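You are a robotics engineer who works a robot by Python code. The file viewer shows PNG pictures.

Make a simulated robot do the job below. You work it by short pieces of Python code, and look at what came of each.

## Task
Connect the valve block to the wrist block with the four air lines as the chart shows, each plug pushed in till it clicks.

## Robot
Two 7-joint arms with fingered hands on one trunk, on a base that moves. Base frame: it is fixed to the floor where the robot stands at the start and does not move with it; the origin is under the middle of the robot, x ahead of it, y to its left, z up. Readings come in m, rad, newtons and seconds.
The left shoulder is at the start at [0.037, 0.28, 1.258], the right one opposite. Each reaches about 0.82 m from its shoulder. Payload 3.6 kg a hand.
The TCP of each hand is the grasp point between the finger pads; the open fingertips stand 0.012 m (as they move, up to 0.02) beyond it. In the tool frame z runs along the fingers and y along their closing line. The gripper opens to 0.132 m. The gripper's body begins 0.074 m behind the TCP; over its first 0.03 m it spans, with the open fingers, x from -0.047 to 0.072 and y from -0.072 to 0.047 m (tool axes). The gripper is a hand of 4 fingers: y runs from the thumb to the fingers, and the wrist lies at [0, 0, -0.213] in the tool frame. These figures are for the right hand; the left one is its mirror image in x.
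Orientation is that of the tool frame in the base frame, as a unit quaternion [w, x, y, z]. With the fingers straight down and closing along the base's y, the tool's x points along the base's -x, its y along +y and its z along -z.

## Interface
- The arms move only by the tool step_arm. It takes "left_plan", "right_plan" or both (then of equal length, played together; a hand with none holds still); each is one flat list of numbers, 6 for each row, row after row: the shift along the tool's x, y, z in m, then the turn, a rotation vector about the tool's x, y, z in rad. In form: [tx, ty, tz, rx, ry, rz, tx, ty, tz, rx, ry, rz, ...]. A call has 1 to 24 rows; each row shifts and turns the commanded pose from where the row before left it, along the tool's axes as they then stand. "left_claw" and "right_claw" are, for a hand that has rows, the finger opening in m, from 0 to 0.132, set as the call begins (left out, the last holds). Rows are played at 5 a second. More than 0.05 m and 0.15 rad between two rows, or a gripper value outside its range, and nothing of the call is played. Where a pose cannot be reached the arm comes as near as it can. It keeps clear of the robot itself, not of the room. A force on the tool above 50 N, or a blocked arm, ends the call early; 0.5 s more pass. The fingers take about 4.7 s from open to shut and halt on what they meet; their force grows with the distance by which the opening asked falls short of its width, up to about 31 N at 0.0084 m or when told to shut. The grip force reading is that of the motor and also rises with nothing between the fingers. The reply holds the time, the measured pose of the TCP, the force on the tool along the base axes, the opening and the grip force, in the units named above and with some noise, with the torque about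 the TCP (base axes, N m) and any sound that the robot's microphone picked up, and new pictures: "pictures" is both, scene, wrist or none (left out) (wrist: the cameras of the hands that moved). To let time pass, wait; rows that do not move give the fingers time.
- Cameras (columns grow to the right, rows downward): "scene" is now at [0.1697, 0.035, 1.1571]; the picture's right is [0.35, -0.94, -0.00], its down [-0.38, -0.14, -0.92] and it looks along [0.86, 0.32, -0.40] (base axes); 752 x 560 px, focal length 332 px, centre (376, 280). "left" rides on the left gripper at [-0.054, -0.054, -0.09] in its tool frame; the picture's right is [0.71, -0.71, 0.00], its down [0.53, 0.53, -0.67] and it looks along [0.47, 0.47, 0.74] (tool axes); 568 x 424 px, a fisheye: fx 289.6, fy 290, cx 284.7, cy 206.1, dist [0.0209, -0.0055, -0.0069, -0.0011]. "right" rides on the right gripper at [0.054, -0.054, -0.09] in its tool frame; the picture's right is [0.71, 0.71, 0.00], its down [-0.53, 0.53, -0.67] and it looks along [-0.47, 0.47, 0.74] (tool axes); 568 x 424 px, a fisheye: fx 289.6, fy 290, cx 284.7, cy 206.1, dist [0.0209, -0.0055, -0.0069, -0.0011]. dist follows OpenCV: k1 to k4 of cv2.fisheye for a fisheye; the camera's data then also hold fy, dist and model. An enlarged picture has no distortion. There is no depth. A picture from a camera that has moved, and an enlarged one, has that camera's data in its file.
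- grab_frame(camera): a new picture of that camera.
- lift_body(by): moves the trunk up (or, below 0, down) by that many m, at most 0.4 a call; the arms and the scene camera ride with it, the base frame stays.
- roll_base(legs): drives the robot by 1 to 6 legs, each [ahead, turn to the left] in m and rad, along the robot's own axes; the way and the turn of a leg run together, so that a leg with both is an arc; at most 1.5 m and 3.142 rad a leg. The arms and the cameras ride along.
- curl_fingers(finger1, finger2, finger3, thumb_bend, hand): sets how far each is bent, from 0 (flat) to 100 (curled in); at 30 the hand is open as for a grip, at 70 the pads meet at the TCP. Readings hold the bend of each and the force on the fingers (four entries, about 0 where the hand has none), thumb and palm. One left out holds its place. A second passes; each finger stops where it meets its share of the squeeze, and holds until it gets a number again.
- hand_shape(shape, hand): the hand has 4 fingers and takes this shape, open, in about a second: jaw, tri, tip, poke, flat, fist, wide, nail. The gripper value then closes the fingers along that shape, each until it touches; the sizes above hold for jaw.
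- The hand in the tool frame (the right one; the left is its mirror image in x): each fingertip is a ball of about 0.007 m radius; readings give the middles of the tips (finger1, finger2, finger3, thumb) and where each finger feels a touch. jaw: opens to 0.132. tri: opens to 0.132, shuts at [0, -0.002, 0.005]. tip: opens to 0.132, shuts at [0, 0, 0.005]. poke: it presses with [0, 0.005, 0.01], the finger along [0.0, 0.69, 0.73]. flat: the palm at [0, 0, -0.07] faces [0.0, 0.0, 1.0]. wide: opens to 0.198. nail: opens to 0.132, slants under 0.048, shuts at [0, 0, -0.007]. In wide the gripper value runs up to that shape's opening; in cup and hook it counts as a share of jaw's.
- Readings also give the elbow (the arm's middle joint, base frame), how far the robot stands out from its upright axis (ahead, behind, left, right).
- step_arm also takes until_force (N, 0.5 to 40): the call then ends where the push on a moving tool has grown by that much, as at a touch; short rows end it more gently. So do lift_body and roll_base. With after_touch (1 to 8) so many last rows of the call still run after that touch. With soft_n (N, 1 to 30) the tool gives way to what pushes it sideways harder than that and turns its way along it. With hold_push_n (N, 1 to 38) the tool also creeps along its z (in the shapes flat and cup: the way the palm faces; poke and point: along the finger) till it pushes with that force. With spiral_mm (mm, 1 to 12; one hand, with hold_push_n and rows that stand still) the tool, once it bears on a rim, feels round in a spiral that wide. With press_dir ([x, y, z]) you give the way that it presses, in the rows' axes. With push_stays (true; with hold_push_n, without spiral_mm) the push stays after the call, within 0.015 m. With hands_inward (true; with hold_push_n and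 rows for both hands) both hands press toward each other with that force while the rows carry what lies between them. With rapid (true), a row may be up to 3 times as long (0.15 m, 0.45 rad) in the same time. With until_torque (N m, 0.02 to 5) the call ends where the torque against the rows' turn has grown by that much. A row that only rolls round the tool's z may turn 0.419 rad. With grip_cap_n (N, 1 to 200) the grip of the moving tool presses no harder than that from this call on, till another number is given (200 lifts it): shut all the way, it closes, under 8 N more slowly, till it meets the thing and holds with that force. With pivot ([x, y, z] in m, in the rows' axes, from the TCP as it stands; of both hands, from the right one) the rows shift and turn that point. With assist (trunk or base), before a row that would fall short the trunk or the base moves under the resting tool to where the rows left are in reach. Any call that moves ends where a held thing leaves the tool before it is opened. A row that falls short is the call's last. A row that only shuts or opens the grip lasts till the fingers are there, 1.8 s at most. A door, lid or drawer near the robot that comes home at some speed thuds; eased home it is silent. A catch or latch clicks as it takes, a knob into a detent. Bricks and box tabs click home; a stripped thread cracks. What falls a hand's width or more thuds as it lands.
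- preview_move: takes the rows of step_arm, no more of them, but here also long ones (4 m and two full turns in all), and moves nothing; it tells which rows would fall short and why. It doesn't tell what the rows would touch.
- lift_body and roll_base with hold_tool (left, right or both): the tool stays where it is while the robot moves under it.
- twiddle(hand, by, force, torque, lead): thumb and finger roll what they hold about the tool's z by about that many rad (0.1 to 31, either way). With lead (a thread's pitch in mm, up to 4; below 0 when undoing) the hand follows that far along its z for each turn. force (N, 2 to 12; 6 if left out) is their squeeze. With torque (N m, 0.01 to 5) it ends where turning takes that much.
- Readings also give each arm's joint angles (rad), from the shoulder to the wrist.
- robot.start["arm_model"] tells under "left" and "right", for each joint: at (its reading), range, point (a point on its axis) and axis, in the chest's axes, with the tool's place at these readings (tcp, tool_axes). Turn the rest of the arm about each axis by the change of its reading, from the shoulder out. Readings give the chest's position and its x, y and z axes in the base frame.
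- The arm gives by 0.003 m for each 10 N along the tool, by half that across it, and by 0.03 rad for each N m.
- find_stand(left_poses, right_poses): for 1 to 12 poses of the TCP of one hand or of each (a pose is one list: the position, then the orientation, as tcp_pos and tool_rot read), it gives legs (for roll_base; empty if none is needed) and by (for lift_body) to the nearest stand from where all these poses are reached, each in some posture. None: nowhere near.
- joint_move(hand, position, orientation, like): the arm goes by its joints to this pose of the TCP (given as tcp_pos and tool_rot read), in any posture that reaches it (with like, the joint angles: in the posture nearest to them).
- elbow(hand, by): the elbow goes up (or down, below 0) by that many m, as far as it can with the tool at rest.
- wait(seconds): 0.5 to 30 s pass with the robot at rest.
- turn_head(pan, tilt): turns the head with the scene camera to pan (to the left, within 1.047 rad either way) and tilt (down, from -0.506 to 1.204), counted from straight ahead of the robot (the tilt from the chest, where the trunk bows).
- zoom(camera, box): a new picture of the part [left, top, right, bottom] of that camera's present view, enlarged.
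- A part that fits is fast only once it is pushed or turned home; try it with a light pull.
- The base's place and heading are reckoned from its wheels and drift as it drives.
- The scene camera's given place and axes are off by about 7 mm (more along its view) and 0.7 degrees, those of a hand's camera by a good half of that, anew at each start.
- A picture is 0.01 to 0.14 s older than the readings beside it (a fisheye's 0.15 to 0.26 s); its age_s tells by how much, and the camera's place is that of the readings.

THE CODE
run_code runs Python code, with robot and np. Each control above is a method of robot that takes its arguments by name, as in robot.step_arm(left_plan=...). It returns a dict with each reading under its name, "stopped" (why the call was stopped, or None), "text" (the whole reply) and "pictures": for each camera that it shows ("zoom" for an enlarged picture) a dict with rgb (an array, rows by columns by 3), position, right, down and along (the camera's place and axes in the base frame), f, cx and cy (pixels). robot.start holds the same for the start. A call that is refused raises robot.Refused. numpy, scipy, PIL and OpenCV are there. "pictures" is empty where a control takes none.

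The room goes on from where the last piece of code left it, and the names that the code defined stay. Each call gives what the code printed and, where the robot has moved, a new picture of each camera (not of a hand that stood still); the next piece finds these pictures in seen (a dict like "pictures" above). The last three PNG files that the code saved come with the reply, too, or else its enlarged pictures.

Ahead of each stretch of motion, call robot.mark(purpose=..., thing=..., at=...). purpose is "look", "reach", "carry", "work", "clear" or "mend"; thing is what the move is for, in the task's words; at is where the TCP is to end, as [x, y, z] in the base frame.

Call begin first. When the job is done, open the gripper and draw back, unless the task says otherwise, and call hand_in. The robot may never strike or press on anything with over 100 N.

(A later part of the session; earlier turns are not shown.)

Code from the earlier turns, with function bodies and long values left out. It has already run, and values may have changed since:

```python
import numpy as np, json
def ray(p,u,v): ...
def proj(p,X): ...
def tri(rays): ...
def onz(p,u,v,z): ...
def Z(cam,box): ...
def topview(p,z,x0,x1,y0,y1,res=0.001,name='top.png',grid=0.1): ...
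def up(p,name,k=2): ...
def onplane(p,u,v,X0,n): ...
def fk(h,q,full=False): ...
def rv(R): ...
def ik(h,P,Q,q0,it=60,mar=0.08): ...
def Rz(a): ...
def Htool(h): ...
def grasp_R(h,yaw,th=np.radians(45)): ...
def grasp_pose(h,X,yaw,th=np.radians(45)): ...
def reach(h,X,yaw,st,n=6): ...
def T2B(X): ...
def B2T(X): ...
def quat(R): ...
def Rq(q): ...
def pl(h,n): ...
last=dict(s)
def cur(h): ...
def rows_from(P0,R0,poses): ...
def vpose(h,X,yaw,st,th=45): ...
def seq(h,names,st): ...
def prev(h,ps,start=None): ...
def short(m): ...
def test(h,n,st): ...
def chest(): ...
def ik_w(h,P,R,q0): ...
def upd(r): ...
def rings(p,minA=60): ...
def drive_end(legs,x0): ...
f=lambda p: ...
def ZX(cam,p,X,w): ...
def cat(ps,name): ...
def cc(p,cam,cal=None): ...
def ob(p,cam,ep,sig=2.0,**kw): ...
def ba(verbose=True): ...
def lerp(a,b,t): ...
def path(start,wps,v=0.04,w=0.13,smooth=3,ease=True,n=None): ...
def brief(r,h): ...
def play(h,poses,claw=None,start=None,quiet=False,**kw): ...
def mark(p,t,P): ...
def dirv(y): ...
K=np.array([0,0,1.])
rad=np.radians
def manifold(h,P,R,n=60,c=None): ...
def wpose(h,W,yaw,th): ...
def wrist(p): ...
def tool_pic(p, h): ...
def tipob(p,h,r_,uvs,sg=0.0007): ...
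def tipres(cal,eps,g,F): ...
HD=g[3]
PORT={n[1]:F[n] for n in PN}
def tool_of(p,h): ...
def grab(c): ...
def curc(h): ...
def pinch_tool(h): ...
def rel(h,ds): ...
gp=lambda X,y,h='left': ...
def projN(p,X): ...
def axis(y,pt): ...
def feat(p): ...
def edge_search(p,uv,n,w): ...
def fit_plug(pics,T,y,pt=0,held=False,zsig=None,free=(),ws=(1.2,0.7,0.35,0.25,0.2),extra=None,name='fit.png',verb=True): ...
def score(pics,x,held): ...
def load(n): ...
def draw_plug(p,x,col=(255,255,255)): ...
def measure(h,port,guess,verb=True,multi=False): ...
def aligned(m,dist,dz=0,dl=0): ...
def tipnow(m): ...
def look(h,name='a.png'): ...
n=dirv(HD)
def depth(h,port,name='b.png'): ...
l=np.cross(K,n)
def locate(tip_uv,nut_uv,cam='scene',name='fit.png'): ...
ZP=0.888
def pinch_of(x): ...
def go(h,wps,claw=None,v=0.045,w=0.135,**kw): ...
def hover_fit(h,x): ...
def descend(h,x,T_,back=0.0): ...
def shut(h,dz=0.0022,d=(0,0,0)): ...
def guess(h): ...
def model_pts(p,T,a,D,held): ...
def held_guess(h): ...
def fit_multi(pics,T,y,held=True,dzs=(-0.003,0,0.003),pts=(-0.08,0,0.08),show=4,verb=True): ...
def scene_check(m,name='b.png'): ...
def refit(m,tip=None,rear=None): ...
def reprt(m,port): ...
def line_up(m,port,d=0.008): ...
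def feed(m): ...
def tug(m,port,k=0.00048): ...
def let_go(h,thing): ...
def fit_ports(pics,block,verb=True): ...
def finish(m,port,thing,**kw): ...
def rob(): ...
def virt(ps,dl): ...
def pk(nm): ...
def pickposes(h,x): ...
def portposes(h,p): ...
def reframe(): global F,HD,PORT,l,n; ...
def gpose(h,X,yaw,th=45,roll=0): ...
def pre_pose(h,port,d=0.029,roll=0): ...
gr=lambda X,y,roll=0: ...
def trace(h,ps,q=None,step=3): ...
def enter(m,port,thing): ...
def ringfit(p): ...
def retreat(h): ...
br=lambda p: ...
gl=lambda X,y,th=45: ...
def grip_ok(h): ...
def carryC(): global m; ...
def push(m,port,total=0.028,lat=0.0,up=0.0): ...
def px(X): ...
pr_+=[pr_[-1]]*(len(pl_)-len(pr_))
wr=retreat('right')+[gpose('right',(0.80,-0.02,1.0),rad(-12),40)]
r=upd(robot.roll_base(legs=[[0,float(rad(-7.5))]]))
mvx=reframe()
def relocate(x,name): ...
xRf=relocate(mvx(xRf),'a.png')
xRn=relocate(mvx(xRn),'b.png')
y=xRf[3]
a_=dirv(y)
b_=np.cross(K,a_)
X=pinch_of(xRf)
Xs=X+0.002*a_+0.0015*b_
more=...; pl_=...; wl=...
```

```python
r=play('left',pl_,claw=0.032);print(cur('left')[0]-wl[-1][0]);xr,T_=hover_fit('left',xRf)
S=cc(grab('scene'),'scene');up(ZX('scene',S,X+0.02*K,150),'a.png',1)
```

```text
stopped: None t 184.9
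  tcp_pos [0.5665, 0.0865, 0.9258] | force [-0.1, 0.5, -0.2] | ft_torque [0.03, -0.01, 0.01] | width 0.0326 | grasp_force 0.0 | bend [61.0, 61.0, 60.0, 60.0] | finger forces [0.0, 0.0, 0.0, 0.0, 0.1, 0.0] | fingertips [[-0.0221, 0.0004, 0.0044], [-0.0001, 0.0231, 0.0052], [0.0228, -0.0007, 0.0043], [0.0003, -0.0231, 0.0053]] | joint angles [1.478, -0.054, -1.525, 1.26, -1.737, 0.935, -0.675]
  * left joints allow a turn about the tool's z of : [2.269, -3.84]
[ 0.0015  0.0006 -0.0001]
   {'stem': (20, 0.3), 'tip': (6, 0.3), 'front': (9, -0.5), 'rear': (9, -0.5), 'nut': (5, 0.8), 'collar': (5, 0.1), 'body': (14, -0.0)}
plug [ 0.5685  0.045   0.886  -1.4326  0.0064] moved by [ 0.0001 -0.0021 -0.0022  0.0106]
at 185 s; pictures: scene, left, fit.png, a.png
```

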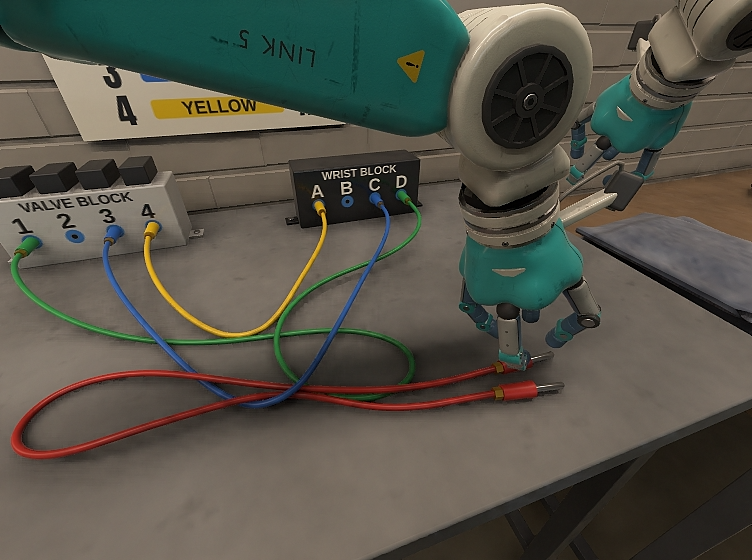

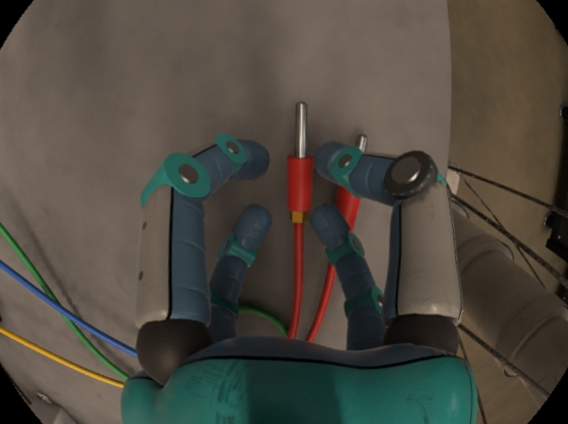

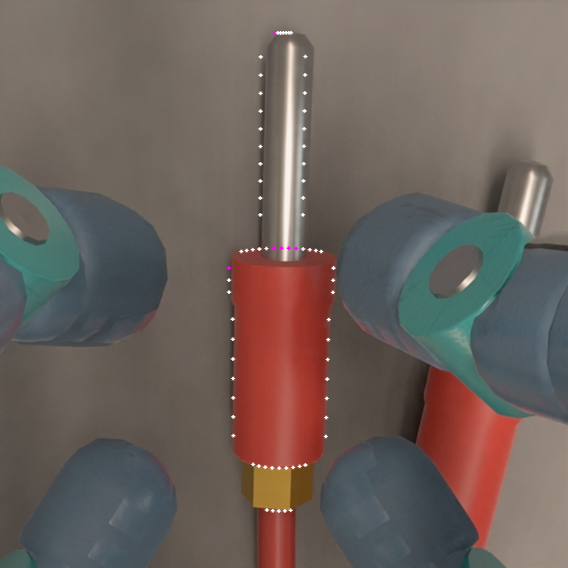

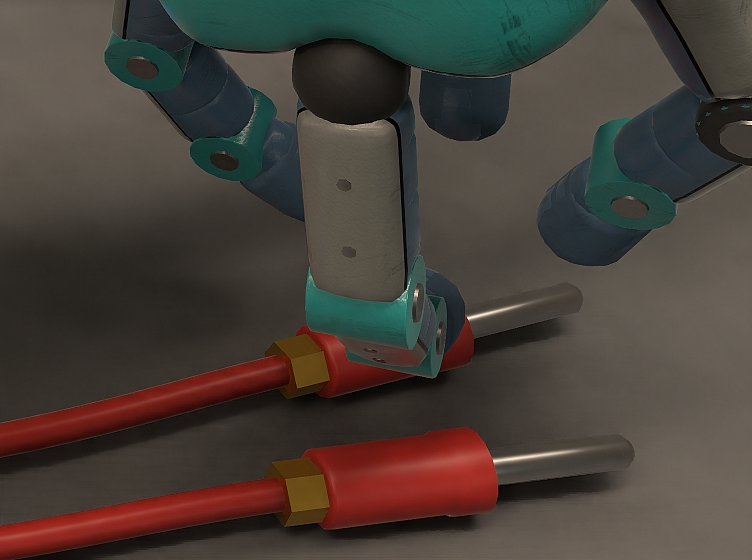

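```python
Xh=pinch_of(xr);print(Xh-X, T_[0]-cur('left')[0])
Xh=Xh+0.001*a_
ps=[gpose('left',Xh+z/1000*K+s_/1000*b_,y,22) for z,s_ in((20,2),(13,1.5),(8,2),(5,3.5),(3,6),(2.3,9),(2.3,12),(2.3,15),(2.3,17))]
r=play('left',ps,start=T_,until_force=5)
S=cc(grab('scene'),'scene');cat([Z('left',[200,75,400,275]),ZX('scene',S,X+0.01*K,150)],'a.png')
```

```text
[-0.0005 -0.0022  0.    ] [0.001  0.0004 0.0008]
stopped: stopped in row 7 (left hand): the force on the tool changed by as much as was asked; the commanded pose now lies on the row's line, as far along as the tool got t 187.0
  tcp_pos [0.5661, 0.0856, 0.9022] | force [0.3, 0.1, 2.8] | ft_torque [0.0, 0.1, -0.02] | width 0.0332 | grasp_force 0.1 | bend [61.0, 61.0, 61.0, 60.0] | finger forces [0.1, 0.1, 2.7, 0.1, 0.0, 0.0] | fingertips [[-0.0221, 0.0004, 0.0044], [-0.0001, 0.0231, 0.0052], [0.0216, -0.0003, 0.0038], [0.0003, -0.0231, 0.0053]] | joint angles [1.436, -0.082, -1.555, 1.208, -1.745, 0.904, -0.714]
  * left_touch : [None, None, [0.0394, -0.0002, -0.0006], None]
  * left joints allow a turn about the tool's z of : [1.396, -3.665]
  * stopped in row 7 (left hand) : the force on the tool changed by as much as was asked; the commanded pose now lies on the row's line, as far along as the tool got
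at 187 s; pictures: scene, left, a.png
```

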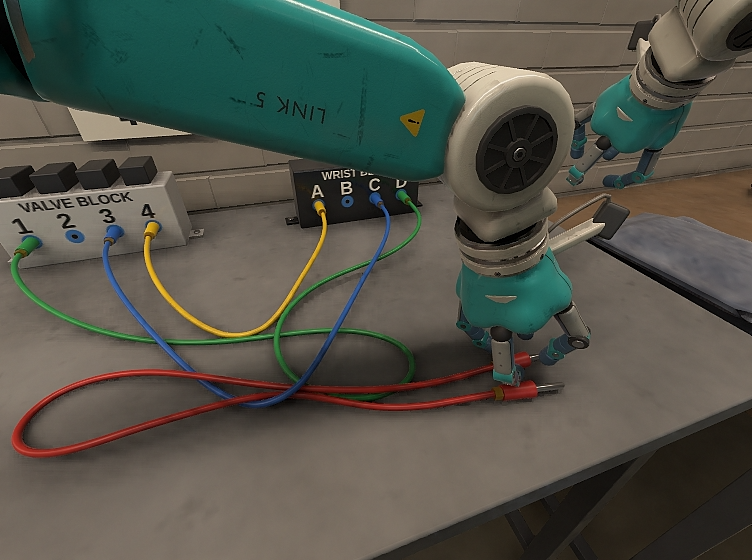

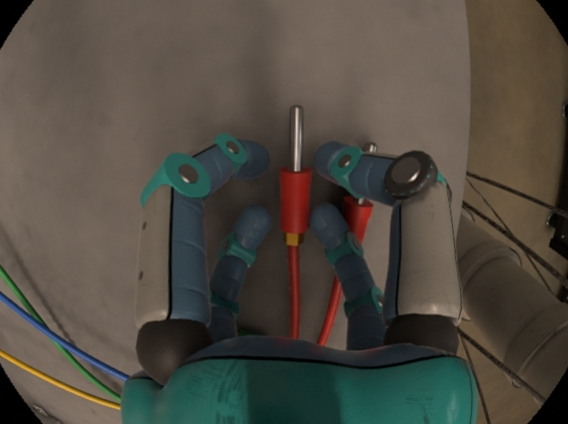

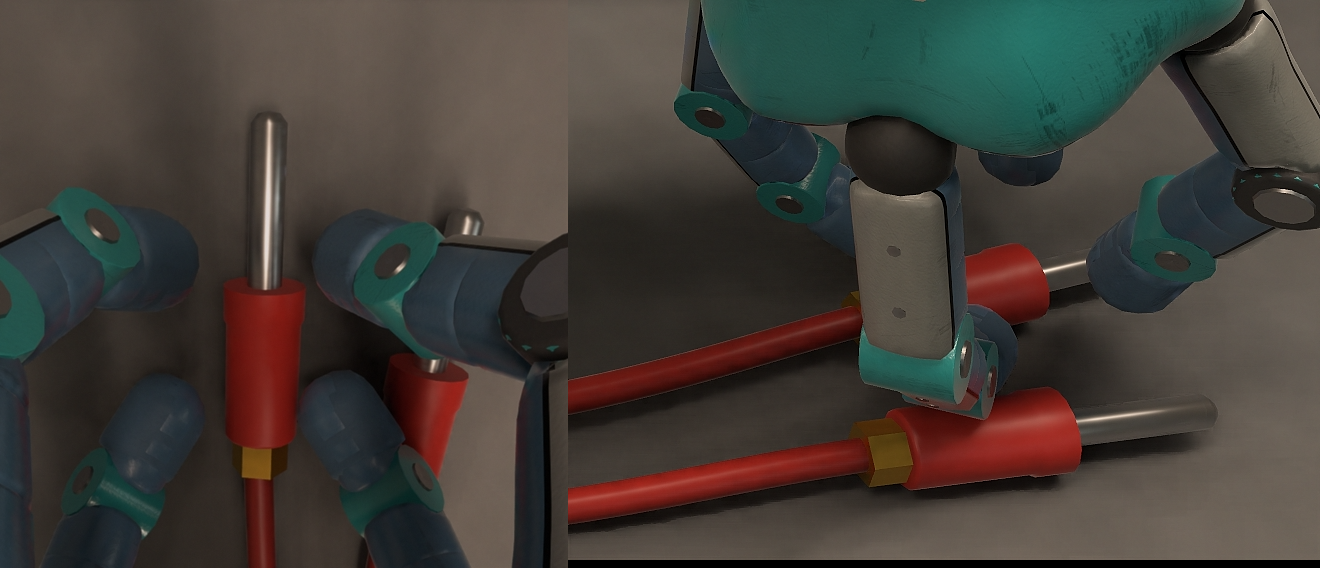

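```python
r=play('left',rel('left',[s_/1000*b_+z/1000*K for s_,z in((1,1.4),(3.5,1.2),(6,0.2),(8.5,-0.8),(11,-1.2),(13.5,-1.2),(15.5,-1.2))]),until_force=6)
S=cc(grab('scene'),'scene');cat([Z('left',[200,75,400,275]),ZX('scene',S,X+0.01*K,150)],'a.png')
```

```text
stopped: None t 188.8
  tcp_pos [0.581, 0.0878, 0.8995] | force [-0.2, 0.6, 1.3] | ft_torque [0.04, 0.04, 0.06] | width 0.0326 | grasp_force 0.0 | bend [61.0, 61.0, 60.0, 60.0] | finger forces [0.0, 0.1, 0.9, 0.0, 0.0, 0.1] | fingertips [[-0.0221, 0.0004, 0.0044], [-0.0001, 0.0231, 0.0052], [0.023, 0.0009, 0.006], [0.0003, -0.0231, 0.0053]] | joint angles [1.426, -0.089, -1.545, 1.143, -1.717, 0.904, -0.787]
  * left_touch : [None, None, [0.0229, 0.0039, 0.0121], None]
  * left joints allow a turn about the tool's z of : [1.571, -3.84]
at 189 s; pictures: scene, left, a.png
```

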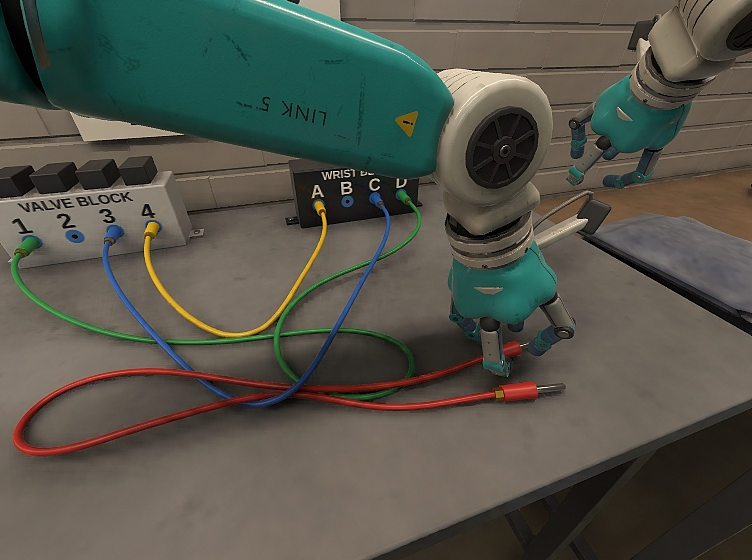

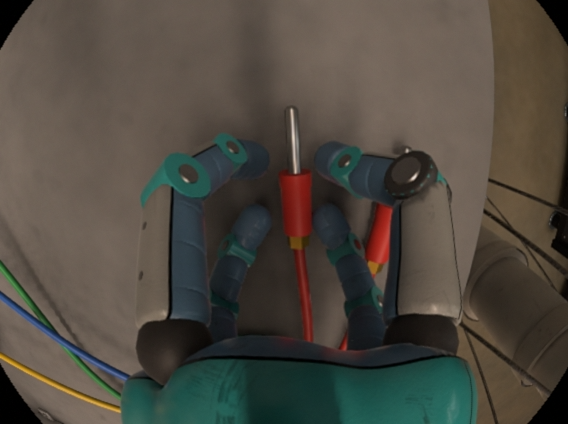

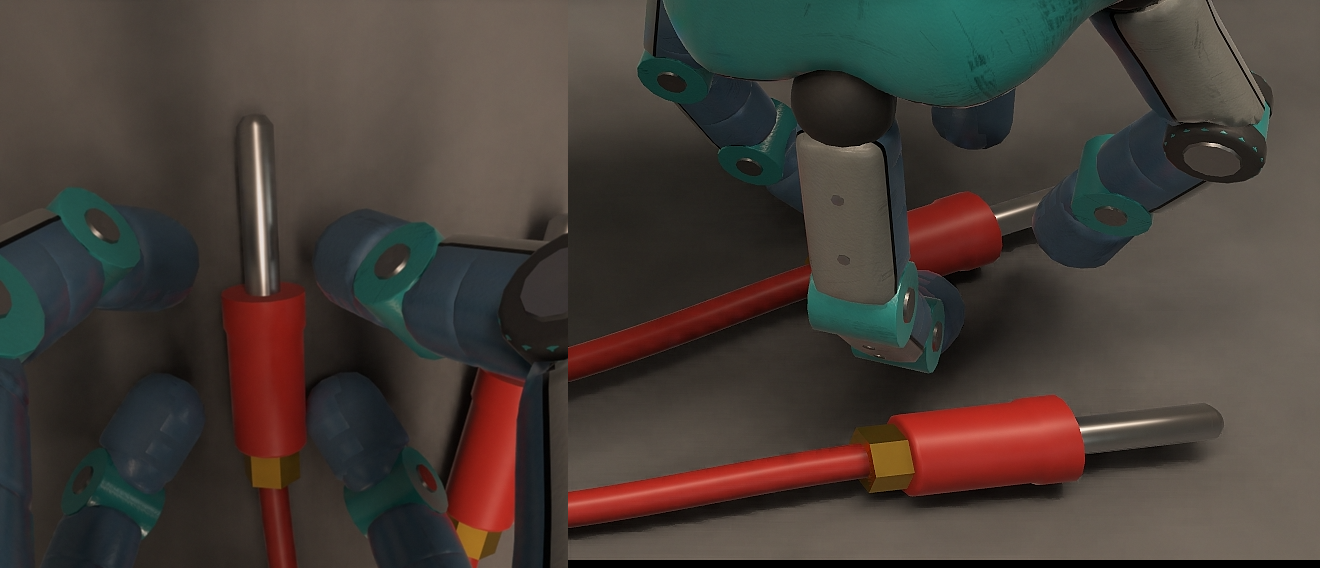

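```python
x0=xr.copy();x0[3]=y+0.06;x0[:2]=(pinch_of(xr)+0.0145*b_+0.052*dirv(x0[3]))[:2];x0[2]=ZP
xr2,T_=hover_fit('left',x0)
X2=pinch_of(xr2)-0.001*dirv(xr2[3]);print(X2,np.degrees(xr2[3]),'pinch now',T_[0]+T_[1]@pinch_tool('left'))
if np.linalg.norm((X2-T_[0]-T_[1]@pinch_tool('left'))[:2])<0.007:
    G=grasp_pose('left',X2,xr2[3])
    ps=[gpose('left',X2+z*K,y+(xr2[3]-y)*k,22+23*k) for z,k in((0.004,0.12),(0.005,0.36),(0.006,0.62),(0.006,0.86),(0.005,1))]+[(G[0]+K*z,G[1]) for z in(0.0035,0.002,0.001,0,-0.001,-0.002,-0.003,-0.004,-0.005)]
    r=play('left',ps,start=T_,until_force=2.5)
    S=cc(grab('scene'),'scene');cat([Z('left',[200,95,370,265]),ZX('scene',S,X2+0.01*K,150)],'a.png')
```

```text
{'stem': (13, -0.8), 'tip': (6, 0.5), 'front': (9, -0.6), 'rear': (9, -0.1), 'nut': (0, 0.1), 'collar': (6, 0.0), 'body': (14, -0.1)}
plug [ 0.5872  0.0491  0.888  -1.3858  0.0079] moved by [ 0.0017  0.0018 -0.     -0.0026]
[0.5774 0.1012 0.888 ] -79.40086480815326 pinch now [0.5803 0.0991 0.8906]
stopped: stopped in row 10 (left hand): the force on the tool changed by as much as was asked; the commanded pose now lies on the row's line, as far along as the tool got t 191.5
  tcp_pos [0.5787, 0.0942, 0.9025] | force [0.4, 0.0, 1.9] | ft_torque [0.0, -0.01, -0.01] | width 0.0324 | grasp_force 0.0 | bend [61.0, 61.0, 61.0, 60.0] | finger forces [0.0, 1.1, 1.2, 0.1, 0.0, 0.1] | fingertips [[-0.0221, 0.0004, 0.0044], [-0.0001, 0.0222, 0.0054], [0.0223, -0.0001, 0.0045], [0.0003, -0.0231, 0.0053]] | joint angles [1.236, 0.122, -1.552, 1.443, -2.131, 0.543, -0.504]
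  * left_touch : [None, [0.0048, 0.0265, 0.0091], [0.0269, 0.0043, 0.0088], None]
  * left joints allow a turn about the tool's z of : [3.84, -2.618]
  * stopped in row 10 (left hand) : the force on the tool changed by as much as was asked; the commanded pose now lies on the row's line, as far along as the tool got
at 192 s; pictures: scene, left, fit.png, a.png
```

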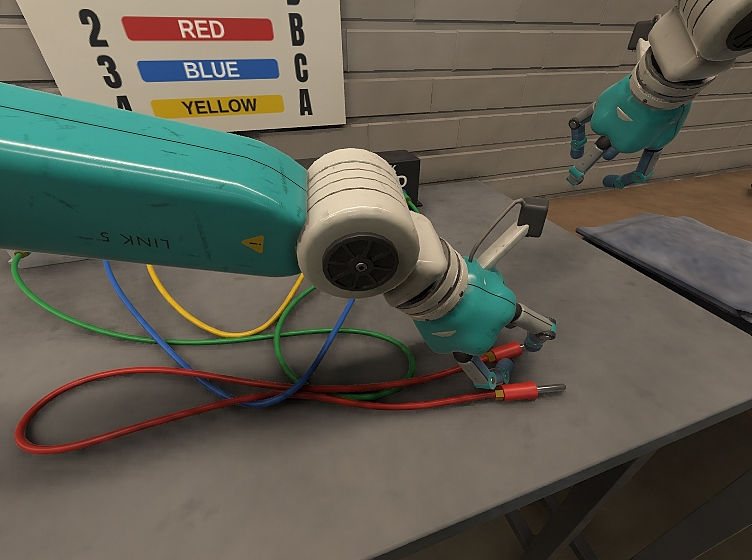

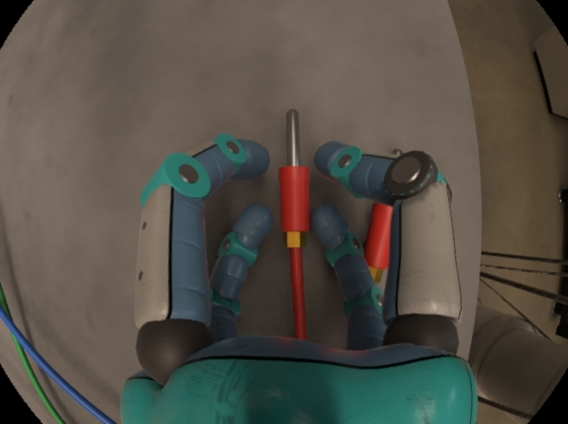

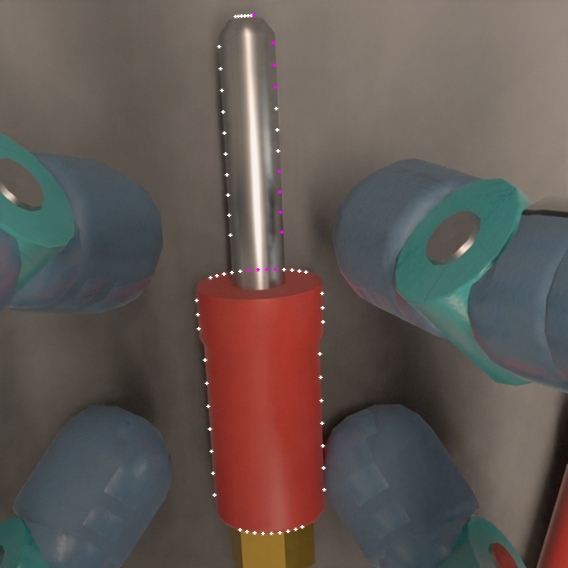

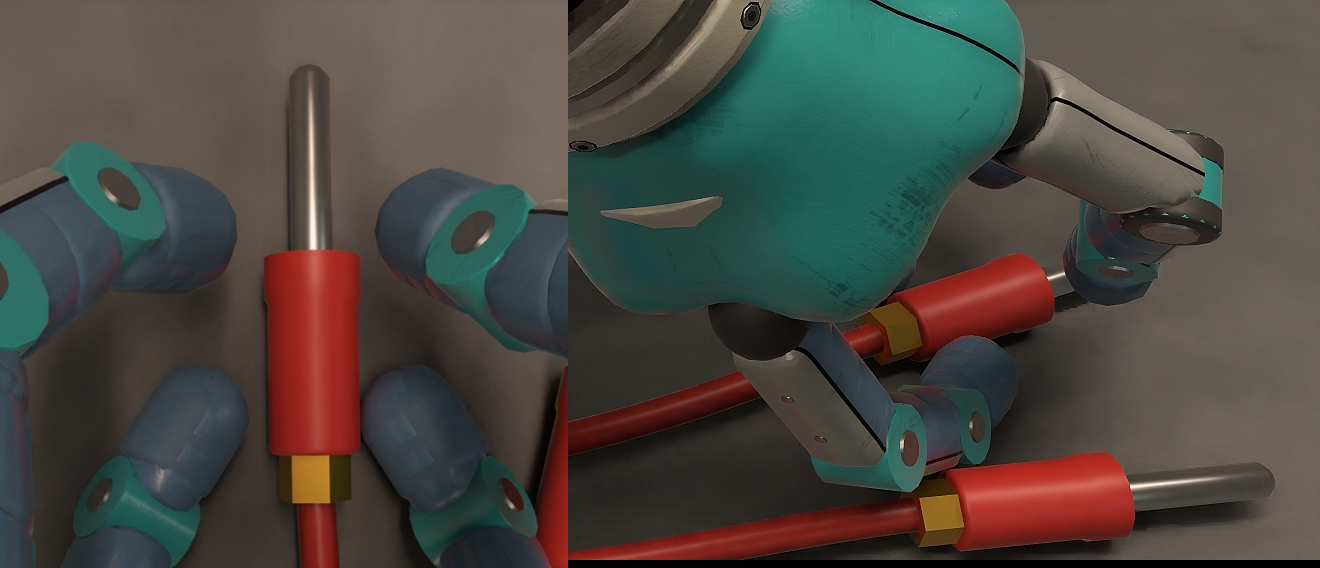

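```python
r=shut('left',0.0022)
if grip_ok('left'):
    mark('carry','red plug to valve block port 2',pre_pose('left','2',-0.03)[0]);P,R=cur('left')
    r=go('left',[(P+0.04*K,R),gl((0.67,0.08,0.97),-58),gl((0.80,0.20,1.01),-18),gl((0.795,0.43,1.01),15)],v=0.03,w=0.11,claw=0.0)
```

```text
stopped: None t 194.0
  tcp_pos [0.5799, 0.0935, 0.9014] | force [-0.1, 0.8, 3.2] | ft_torque [-0.06, 0.01, 0.02] | width 0.0073 | grasp_force 31.1 | bend [70.0, 66.0, 66.0, 72.0] | finger forces [0.0, 23.8, 24.0, 0.1, 0.0, 0.0] | fingertips [[-0.0047, 0.0005, 0.0046], [-0.0002, 0.0133, 0.0049], [0.0153, 0.0006, 0.0044], [0.0007, -0.0033, 0.0032]] | joint angles [1.234, 0.119, -1.553, 1.435, -2.129, 0.538, -0.51]
  * left_mean force : [0.08, 0.17, 1.95]
  * left_touch : [None, [0.0036, 0.0119, 0.0065], [0.0132, 0.0032, 0.0057], None]
  * left joints allow a turn about the tool's z of : [3.84, -2.618]
[0.5802 0.0929 0.9011]
20 rows None
stopped: None t 198.5
  tcp_pos [0.7982, 0.4318, 1.0212] | force [0.3, -0.2, -0.1] | ft_torque [0.04, -0.02, -0.01] | width 0.0078 | grasp_force 21.5 | bend [71.0, 66.0, 66.0, 72.0] | finger forces [0.0, 21.9, 23.4, 0.0, 0.0, 0.0] | fingertips [[-0.0047, 0.0005, 0.0046], [-0.0002, 0.0133, 0.0049], [0.0153, 0.0006, 0.0044], [0.0007, -0.0033, 0.0032]] | joint angles [1.208, 0.553, -1.175, 1.595, -2.616, 1.459, 0.672]
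  * left_touch : [None, [0.0027, 0.0121, 0.0066], [0.0131, 0.0034, 0.0062], None]
  * left joints allow a turn about the tool's z of : [4.538, -2.618]
at 198 s; pictures: scene, left, a.png
```

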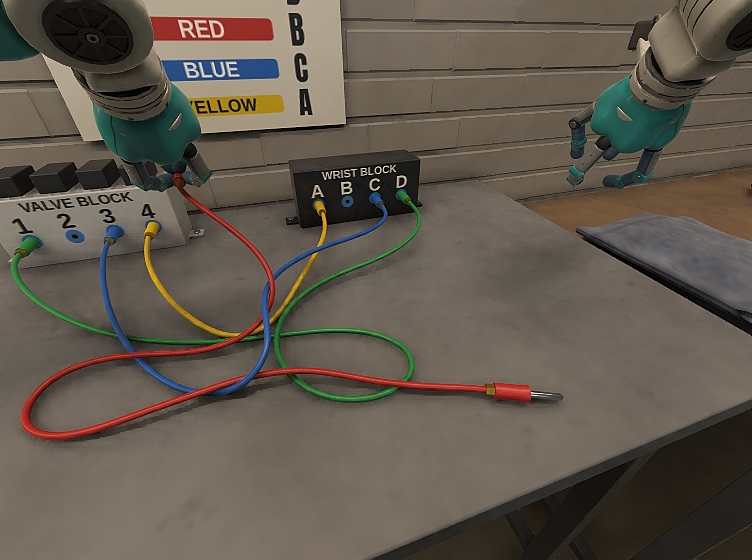

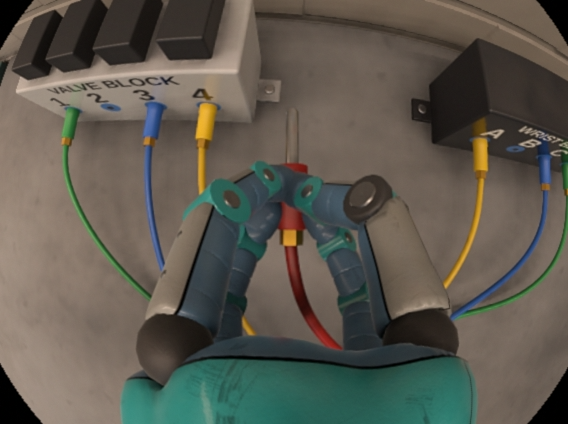

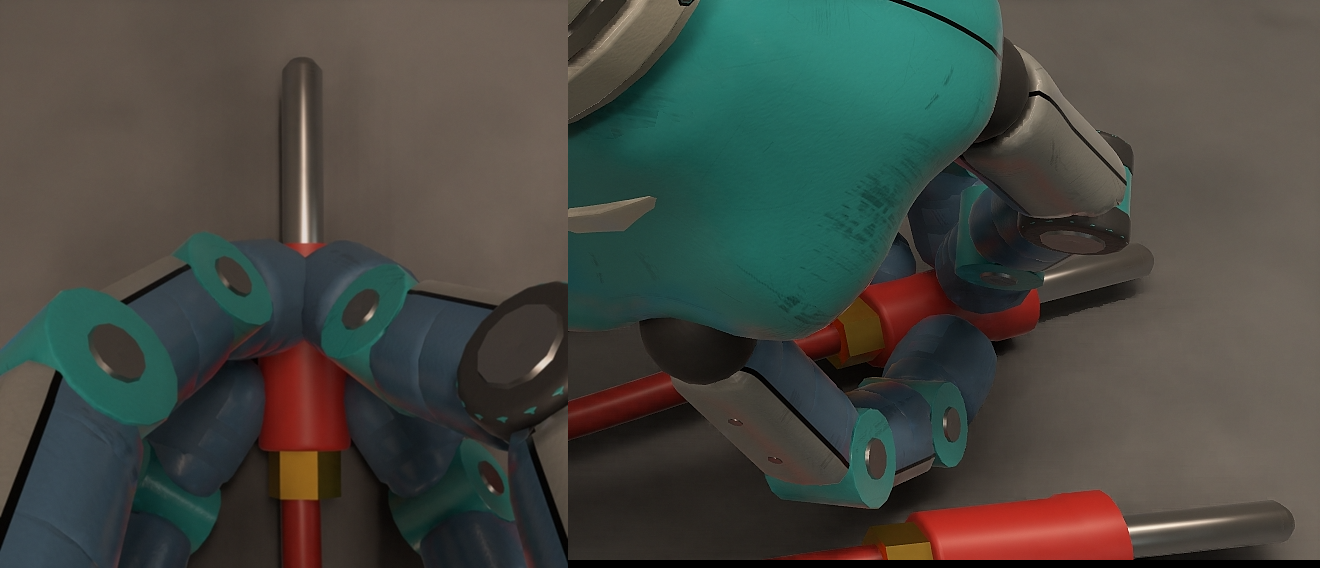

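```python
r=go('left',[grasp_pose('left',PORT['2']-0.09*n+0.04*K-0.02*l,HD,rad(47)),pre_pose('left','2',0.034)],v=0.022,w=0.1)
if r and not r['stopped']: m=measure('left','2',held_guess('left'),multi=True);scene_check(m)
```

```text
11 rows None
stopped: None t 201.3
  tcp_pos [0.7708, 0.6048, 0.9365] | force [-1.1, -0.7, -0.2] | ft_torque [-0.02, -0.02, 0.05] | width 0.0077 | grasp_force 31.0 | bend [71.0, 66.0, 66.0, 72.0] | finger forces [0.0, 31.1, 33.0, 0.1, 0.0, 0.0] | fingertips [[-0.0047, 0.0005, 0.0046], [-0.0002, 0.0133, 0.0049], [0.0153, 0.0006, 0.0044], [-0.0003, -0.0022, 0.002]] | joint angles [0.902, 0.97, -1.204, 1.744, -2.786, 1.021, 0.618]
  * left_touch : [None, [0.0038, 0.0124, 0.0071], [0.013, 0.003, 0.007], None]
  * left joints allow a turn about the tool's z of : [4.712, -2.793]
    cand 61.3 [0.8191 0.6104 0.9232 0.1614 0.0007]
    cand 60.8 [0.8191 0.6105 0.9232 0.1668 0.0015]
    cand 60.8 [0.819  0.6105 0.9233 0.1699 0.0006]
   {'stem': (20, -0.2), 'tip': (7, 0.2), 'front': (13, -0.3), 'rear': (9, -0.0), 'nut': (5, 0.2), 'body': (2, 1.2), 'collar': (4, -0.0)}
   {'stem': (17, 0.3), 'tip': (7, 0.1), 'front': (13, 0.1), 'rear': (0, -0.0), 'nut': (0, -0.1), 'body': (0, -0.0), 'collar': (3, -0.7)}
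   {'stem': (0, -1.4), 'tip': (0, -0.1), 'front': (13, -0.1), 'rear': (9, -0.5), 'nut': (5, 0.4), 'body': (1, 0.2), 'collar': (4, -0.0)}
ports ['2'] [0.8505 0.6162 0.9201 0.1757 0.0104] d [-0.0007 -0.0005 -0.0001] mad 0.15 ring 10.45
tip-port mm [-31.92  -0.18   3.09] yaw 0.0005 pitch 0.003  in tool [ 0.0219 -0.0001  0.045 ] [ 0.6644 -0.0026  0.7474]
at 201 s; pictures: scene, left, fit.png, b.png
```

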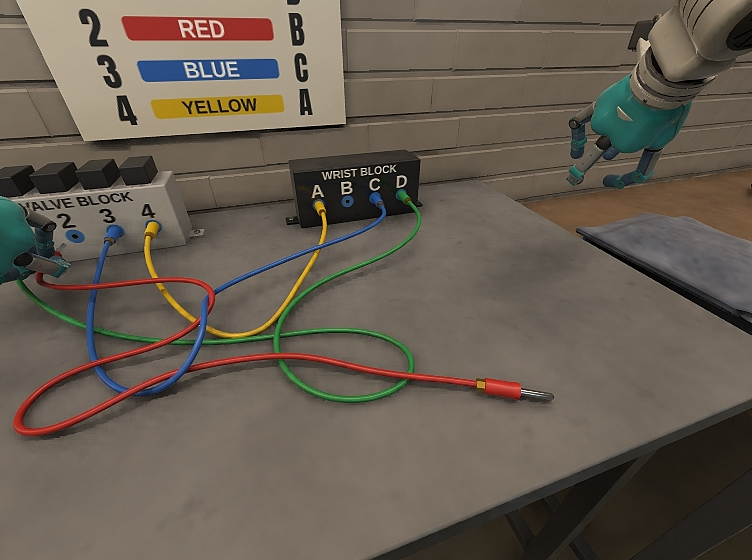

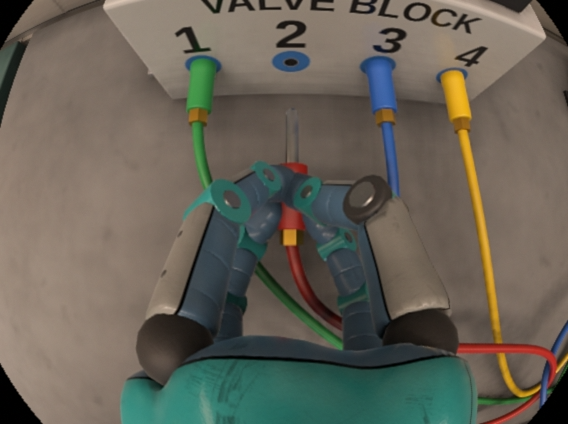

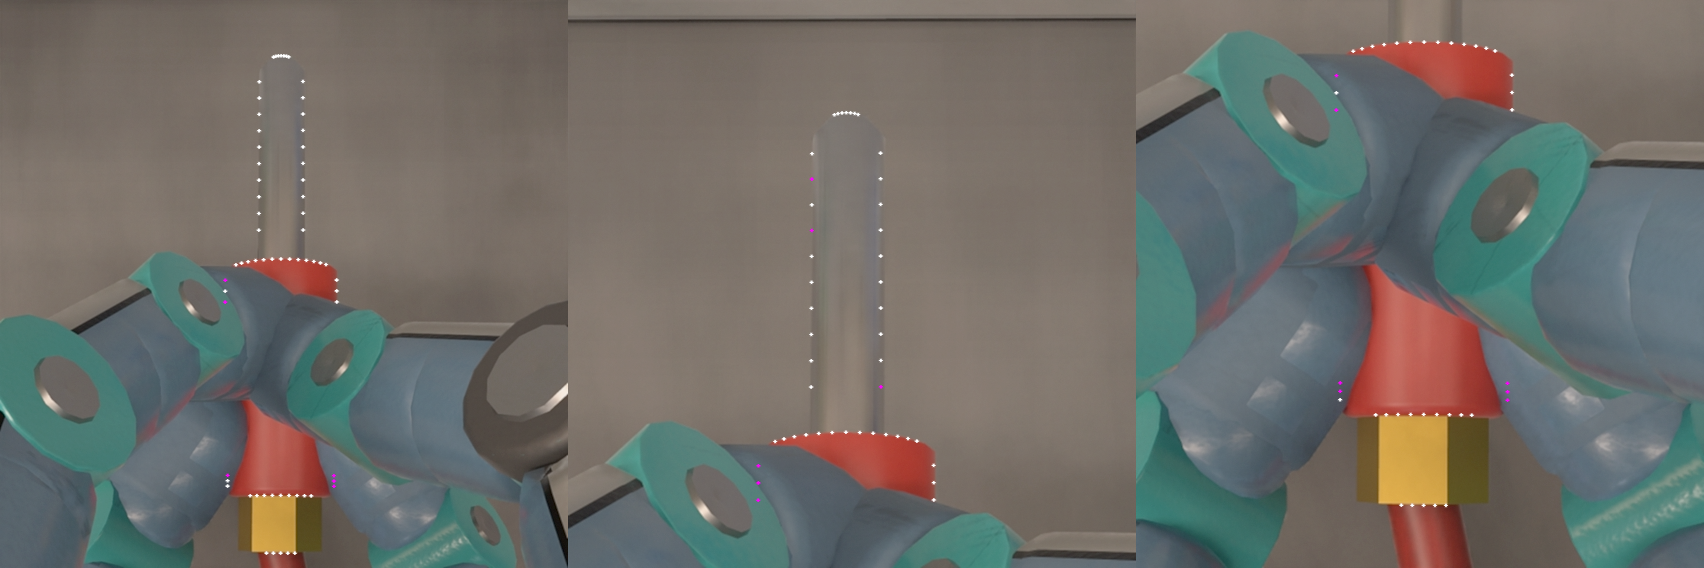

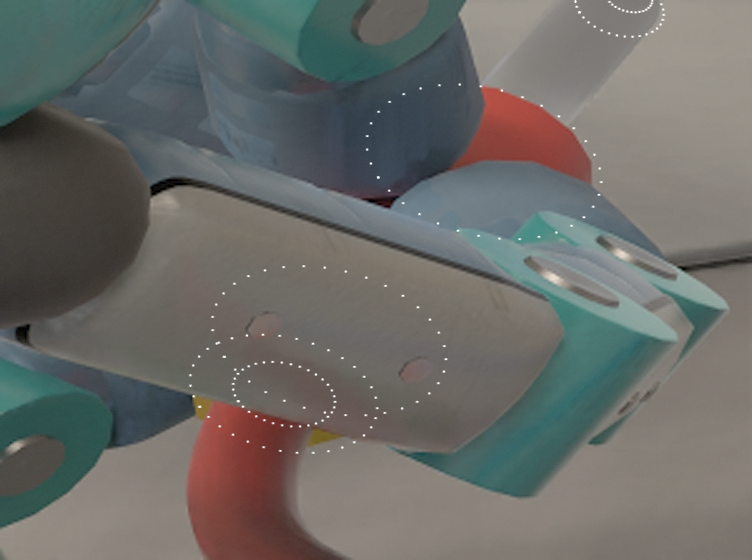

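```python
mm=prev('left',[aligned(m,d) for d in(0.008,0,-0.012,-0.025,-0.04)],start=(m['P'],m['R']));print(mm)
if not mm:
    mark('work','push red plug into port 2',aligned(m,-0.030)[0])
    e=line_up(m,'2',0.010)
    if np.abs(e[1:]).max()<1.8: r=feed(m)
```

```text
None
ports ['2'] [0.8498 0.6192 0.9199 0.1758 0.0104] d [-0.0014  0.0026 -0.0003] mad 0.18 ring 10.449
tip-port mm [-9.08 -0.77  1.57] 0.00035935221030758413 0.0023341582023932448
stopped: None t 205.5
  tcp_pos [0.8109, 0.6118, 0.9318] | force [-3.3, -2.3, 0.1] | ft_torque [-0.01, -0.02, 0.07] | width 0.0078 | grasp_force 30.7 | bend [71.0, 66.0, 66.0, 71.0] | finger forces [0.0, 25.6, 28.1, 0.0, 0.1, 0.1] | fingertips [[-0.0047, 0.0005, 0.0046], [-0.0002, 0.0133, 0.0049], [0.0153, 0.0006, 0.0044], [-0.0003, -0.0022, 0.002]] | joint angles [0.97, 0.901, -1.232, 1.538, -2.707, 0.909, 0.541]
  * left_touch : [None, [0.0031, 0.0117, 0.0069], [0.013, 0.0035, 0.0065], None]
  * left joints allow a turn about the tool's z of : [4.712, -2.967]
[ 8.6 -1.1 -0.7]
at 206 s; pictures: scene, left, b.png, a.png
```

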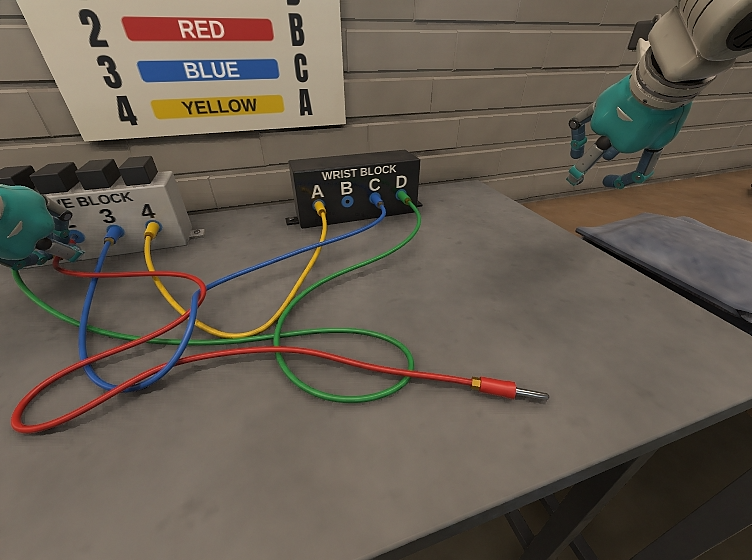

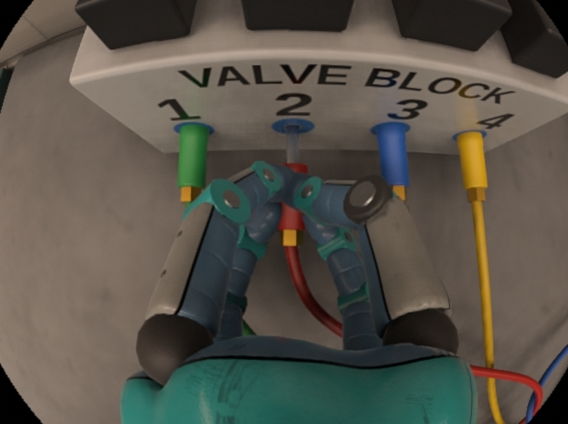

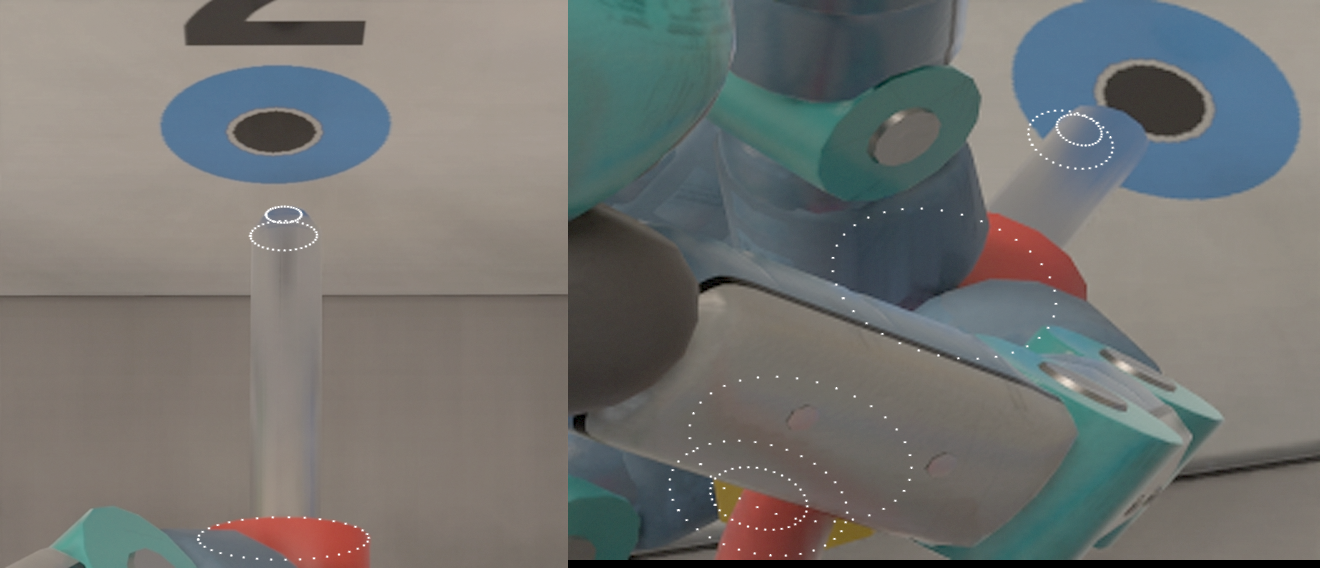

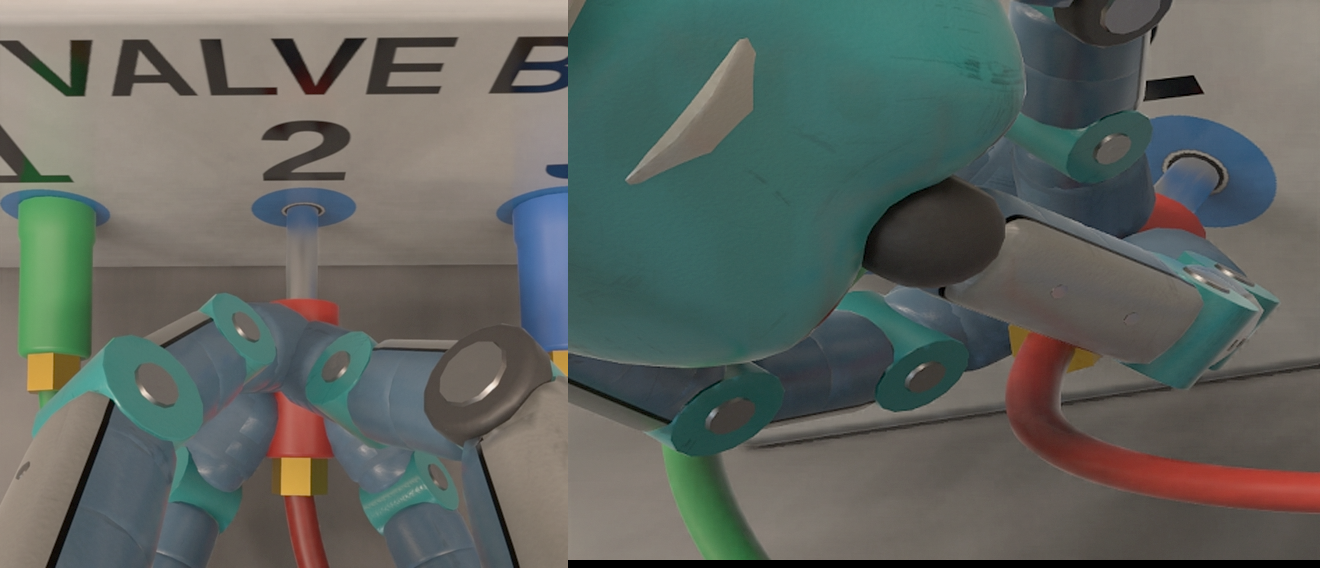

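```python
r=push(m,'2',total=0.0295,lat=0.0005)
if 'snap' in str(r.get('heard')):
    print(tug(m,'2',k=0.00058))
W=cc(grab('left'),'left');cat([br(ZX('left',W,PORT[k]-0.015*n,90)) for k in '123'],'a.png')
```

```text
stopped: None t 208.7
  tcp_pos [0.8331, 0.6141, 0.933] | force [-19.1, -4.8, 2.1] | ft_torque [-0.06, 0.18, 0.09] | width 0.0079 | grasp_force 30.8 | bend [71.0, 66.0, 66.0, 72.0] | finger forces [0.1, 28.4, 32.4, 0.1, 0.0, 0.0] | fingertips [[-0.0047, 0.0005, 0.0046], [-0.0002, 0.0133, 0.0049], [0.0153, 0.0006, 0.0044], [-0.0003, -0.0022, 0.002]] | joint angles [1.007, 0.852, -1.236, 1.412, -2.644, 0.86, 0.471]
  * left_mean force : [-19.77, -4.21, 2.67]
  * left_touch : [None, [0.0029, 0.0118, 0.0069], [0.0126, 0.0034, 0.0075], None]
  * left joints allow a turn about the tool's z of : [4.712, -3.142]
  * heard : snap
[30.9 -2.5 -1.1]
stopped: None t 210.0
  tcp_pos [0.8315, 0.6153, 0.9333] | force [8.3, -1.0, -0.6] | ft_torque [-0.04, -0.15, 0.05] | width 0.0078 | grasp_force 31.2 | bend [71.0, 66.0, 66.0, 72.0] | finger forces [0.0, 32.9, 36.3, 0.1, 0.0, 0.0] | fingertips [[-0.0047, 0.0005, 0.0046], [-0.0002, 0.0133, 0.0049], [0.0153, 0.0006, 0.0044], [-0.0003, -0.0022, 0.002]] | joint angles [0.99, 0.866, -1.225, 1.45, -2.686, 0.873, 0.501]
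  * left_mean force : [8.02, -1.11, -0.63]
  * left_touch : [None, [0.0029, 0.0122, 0.0076], [0.0128, 0.0033, 0.006], None]
  * left joints allow a turn about the tool's z of : [4.712, -2.967]
pull 7.714280920452014 moved -0.0013725445061913224
True
at 210 s; pictures: scene, left, b.png, a.png
```

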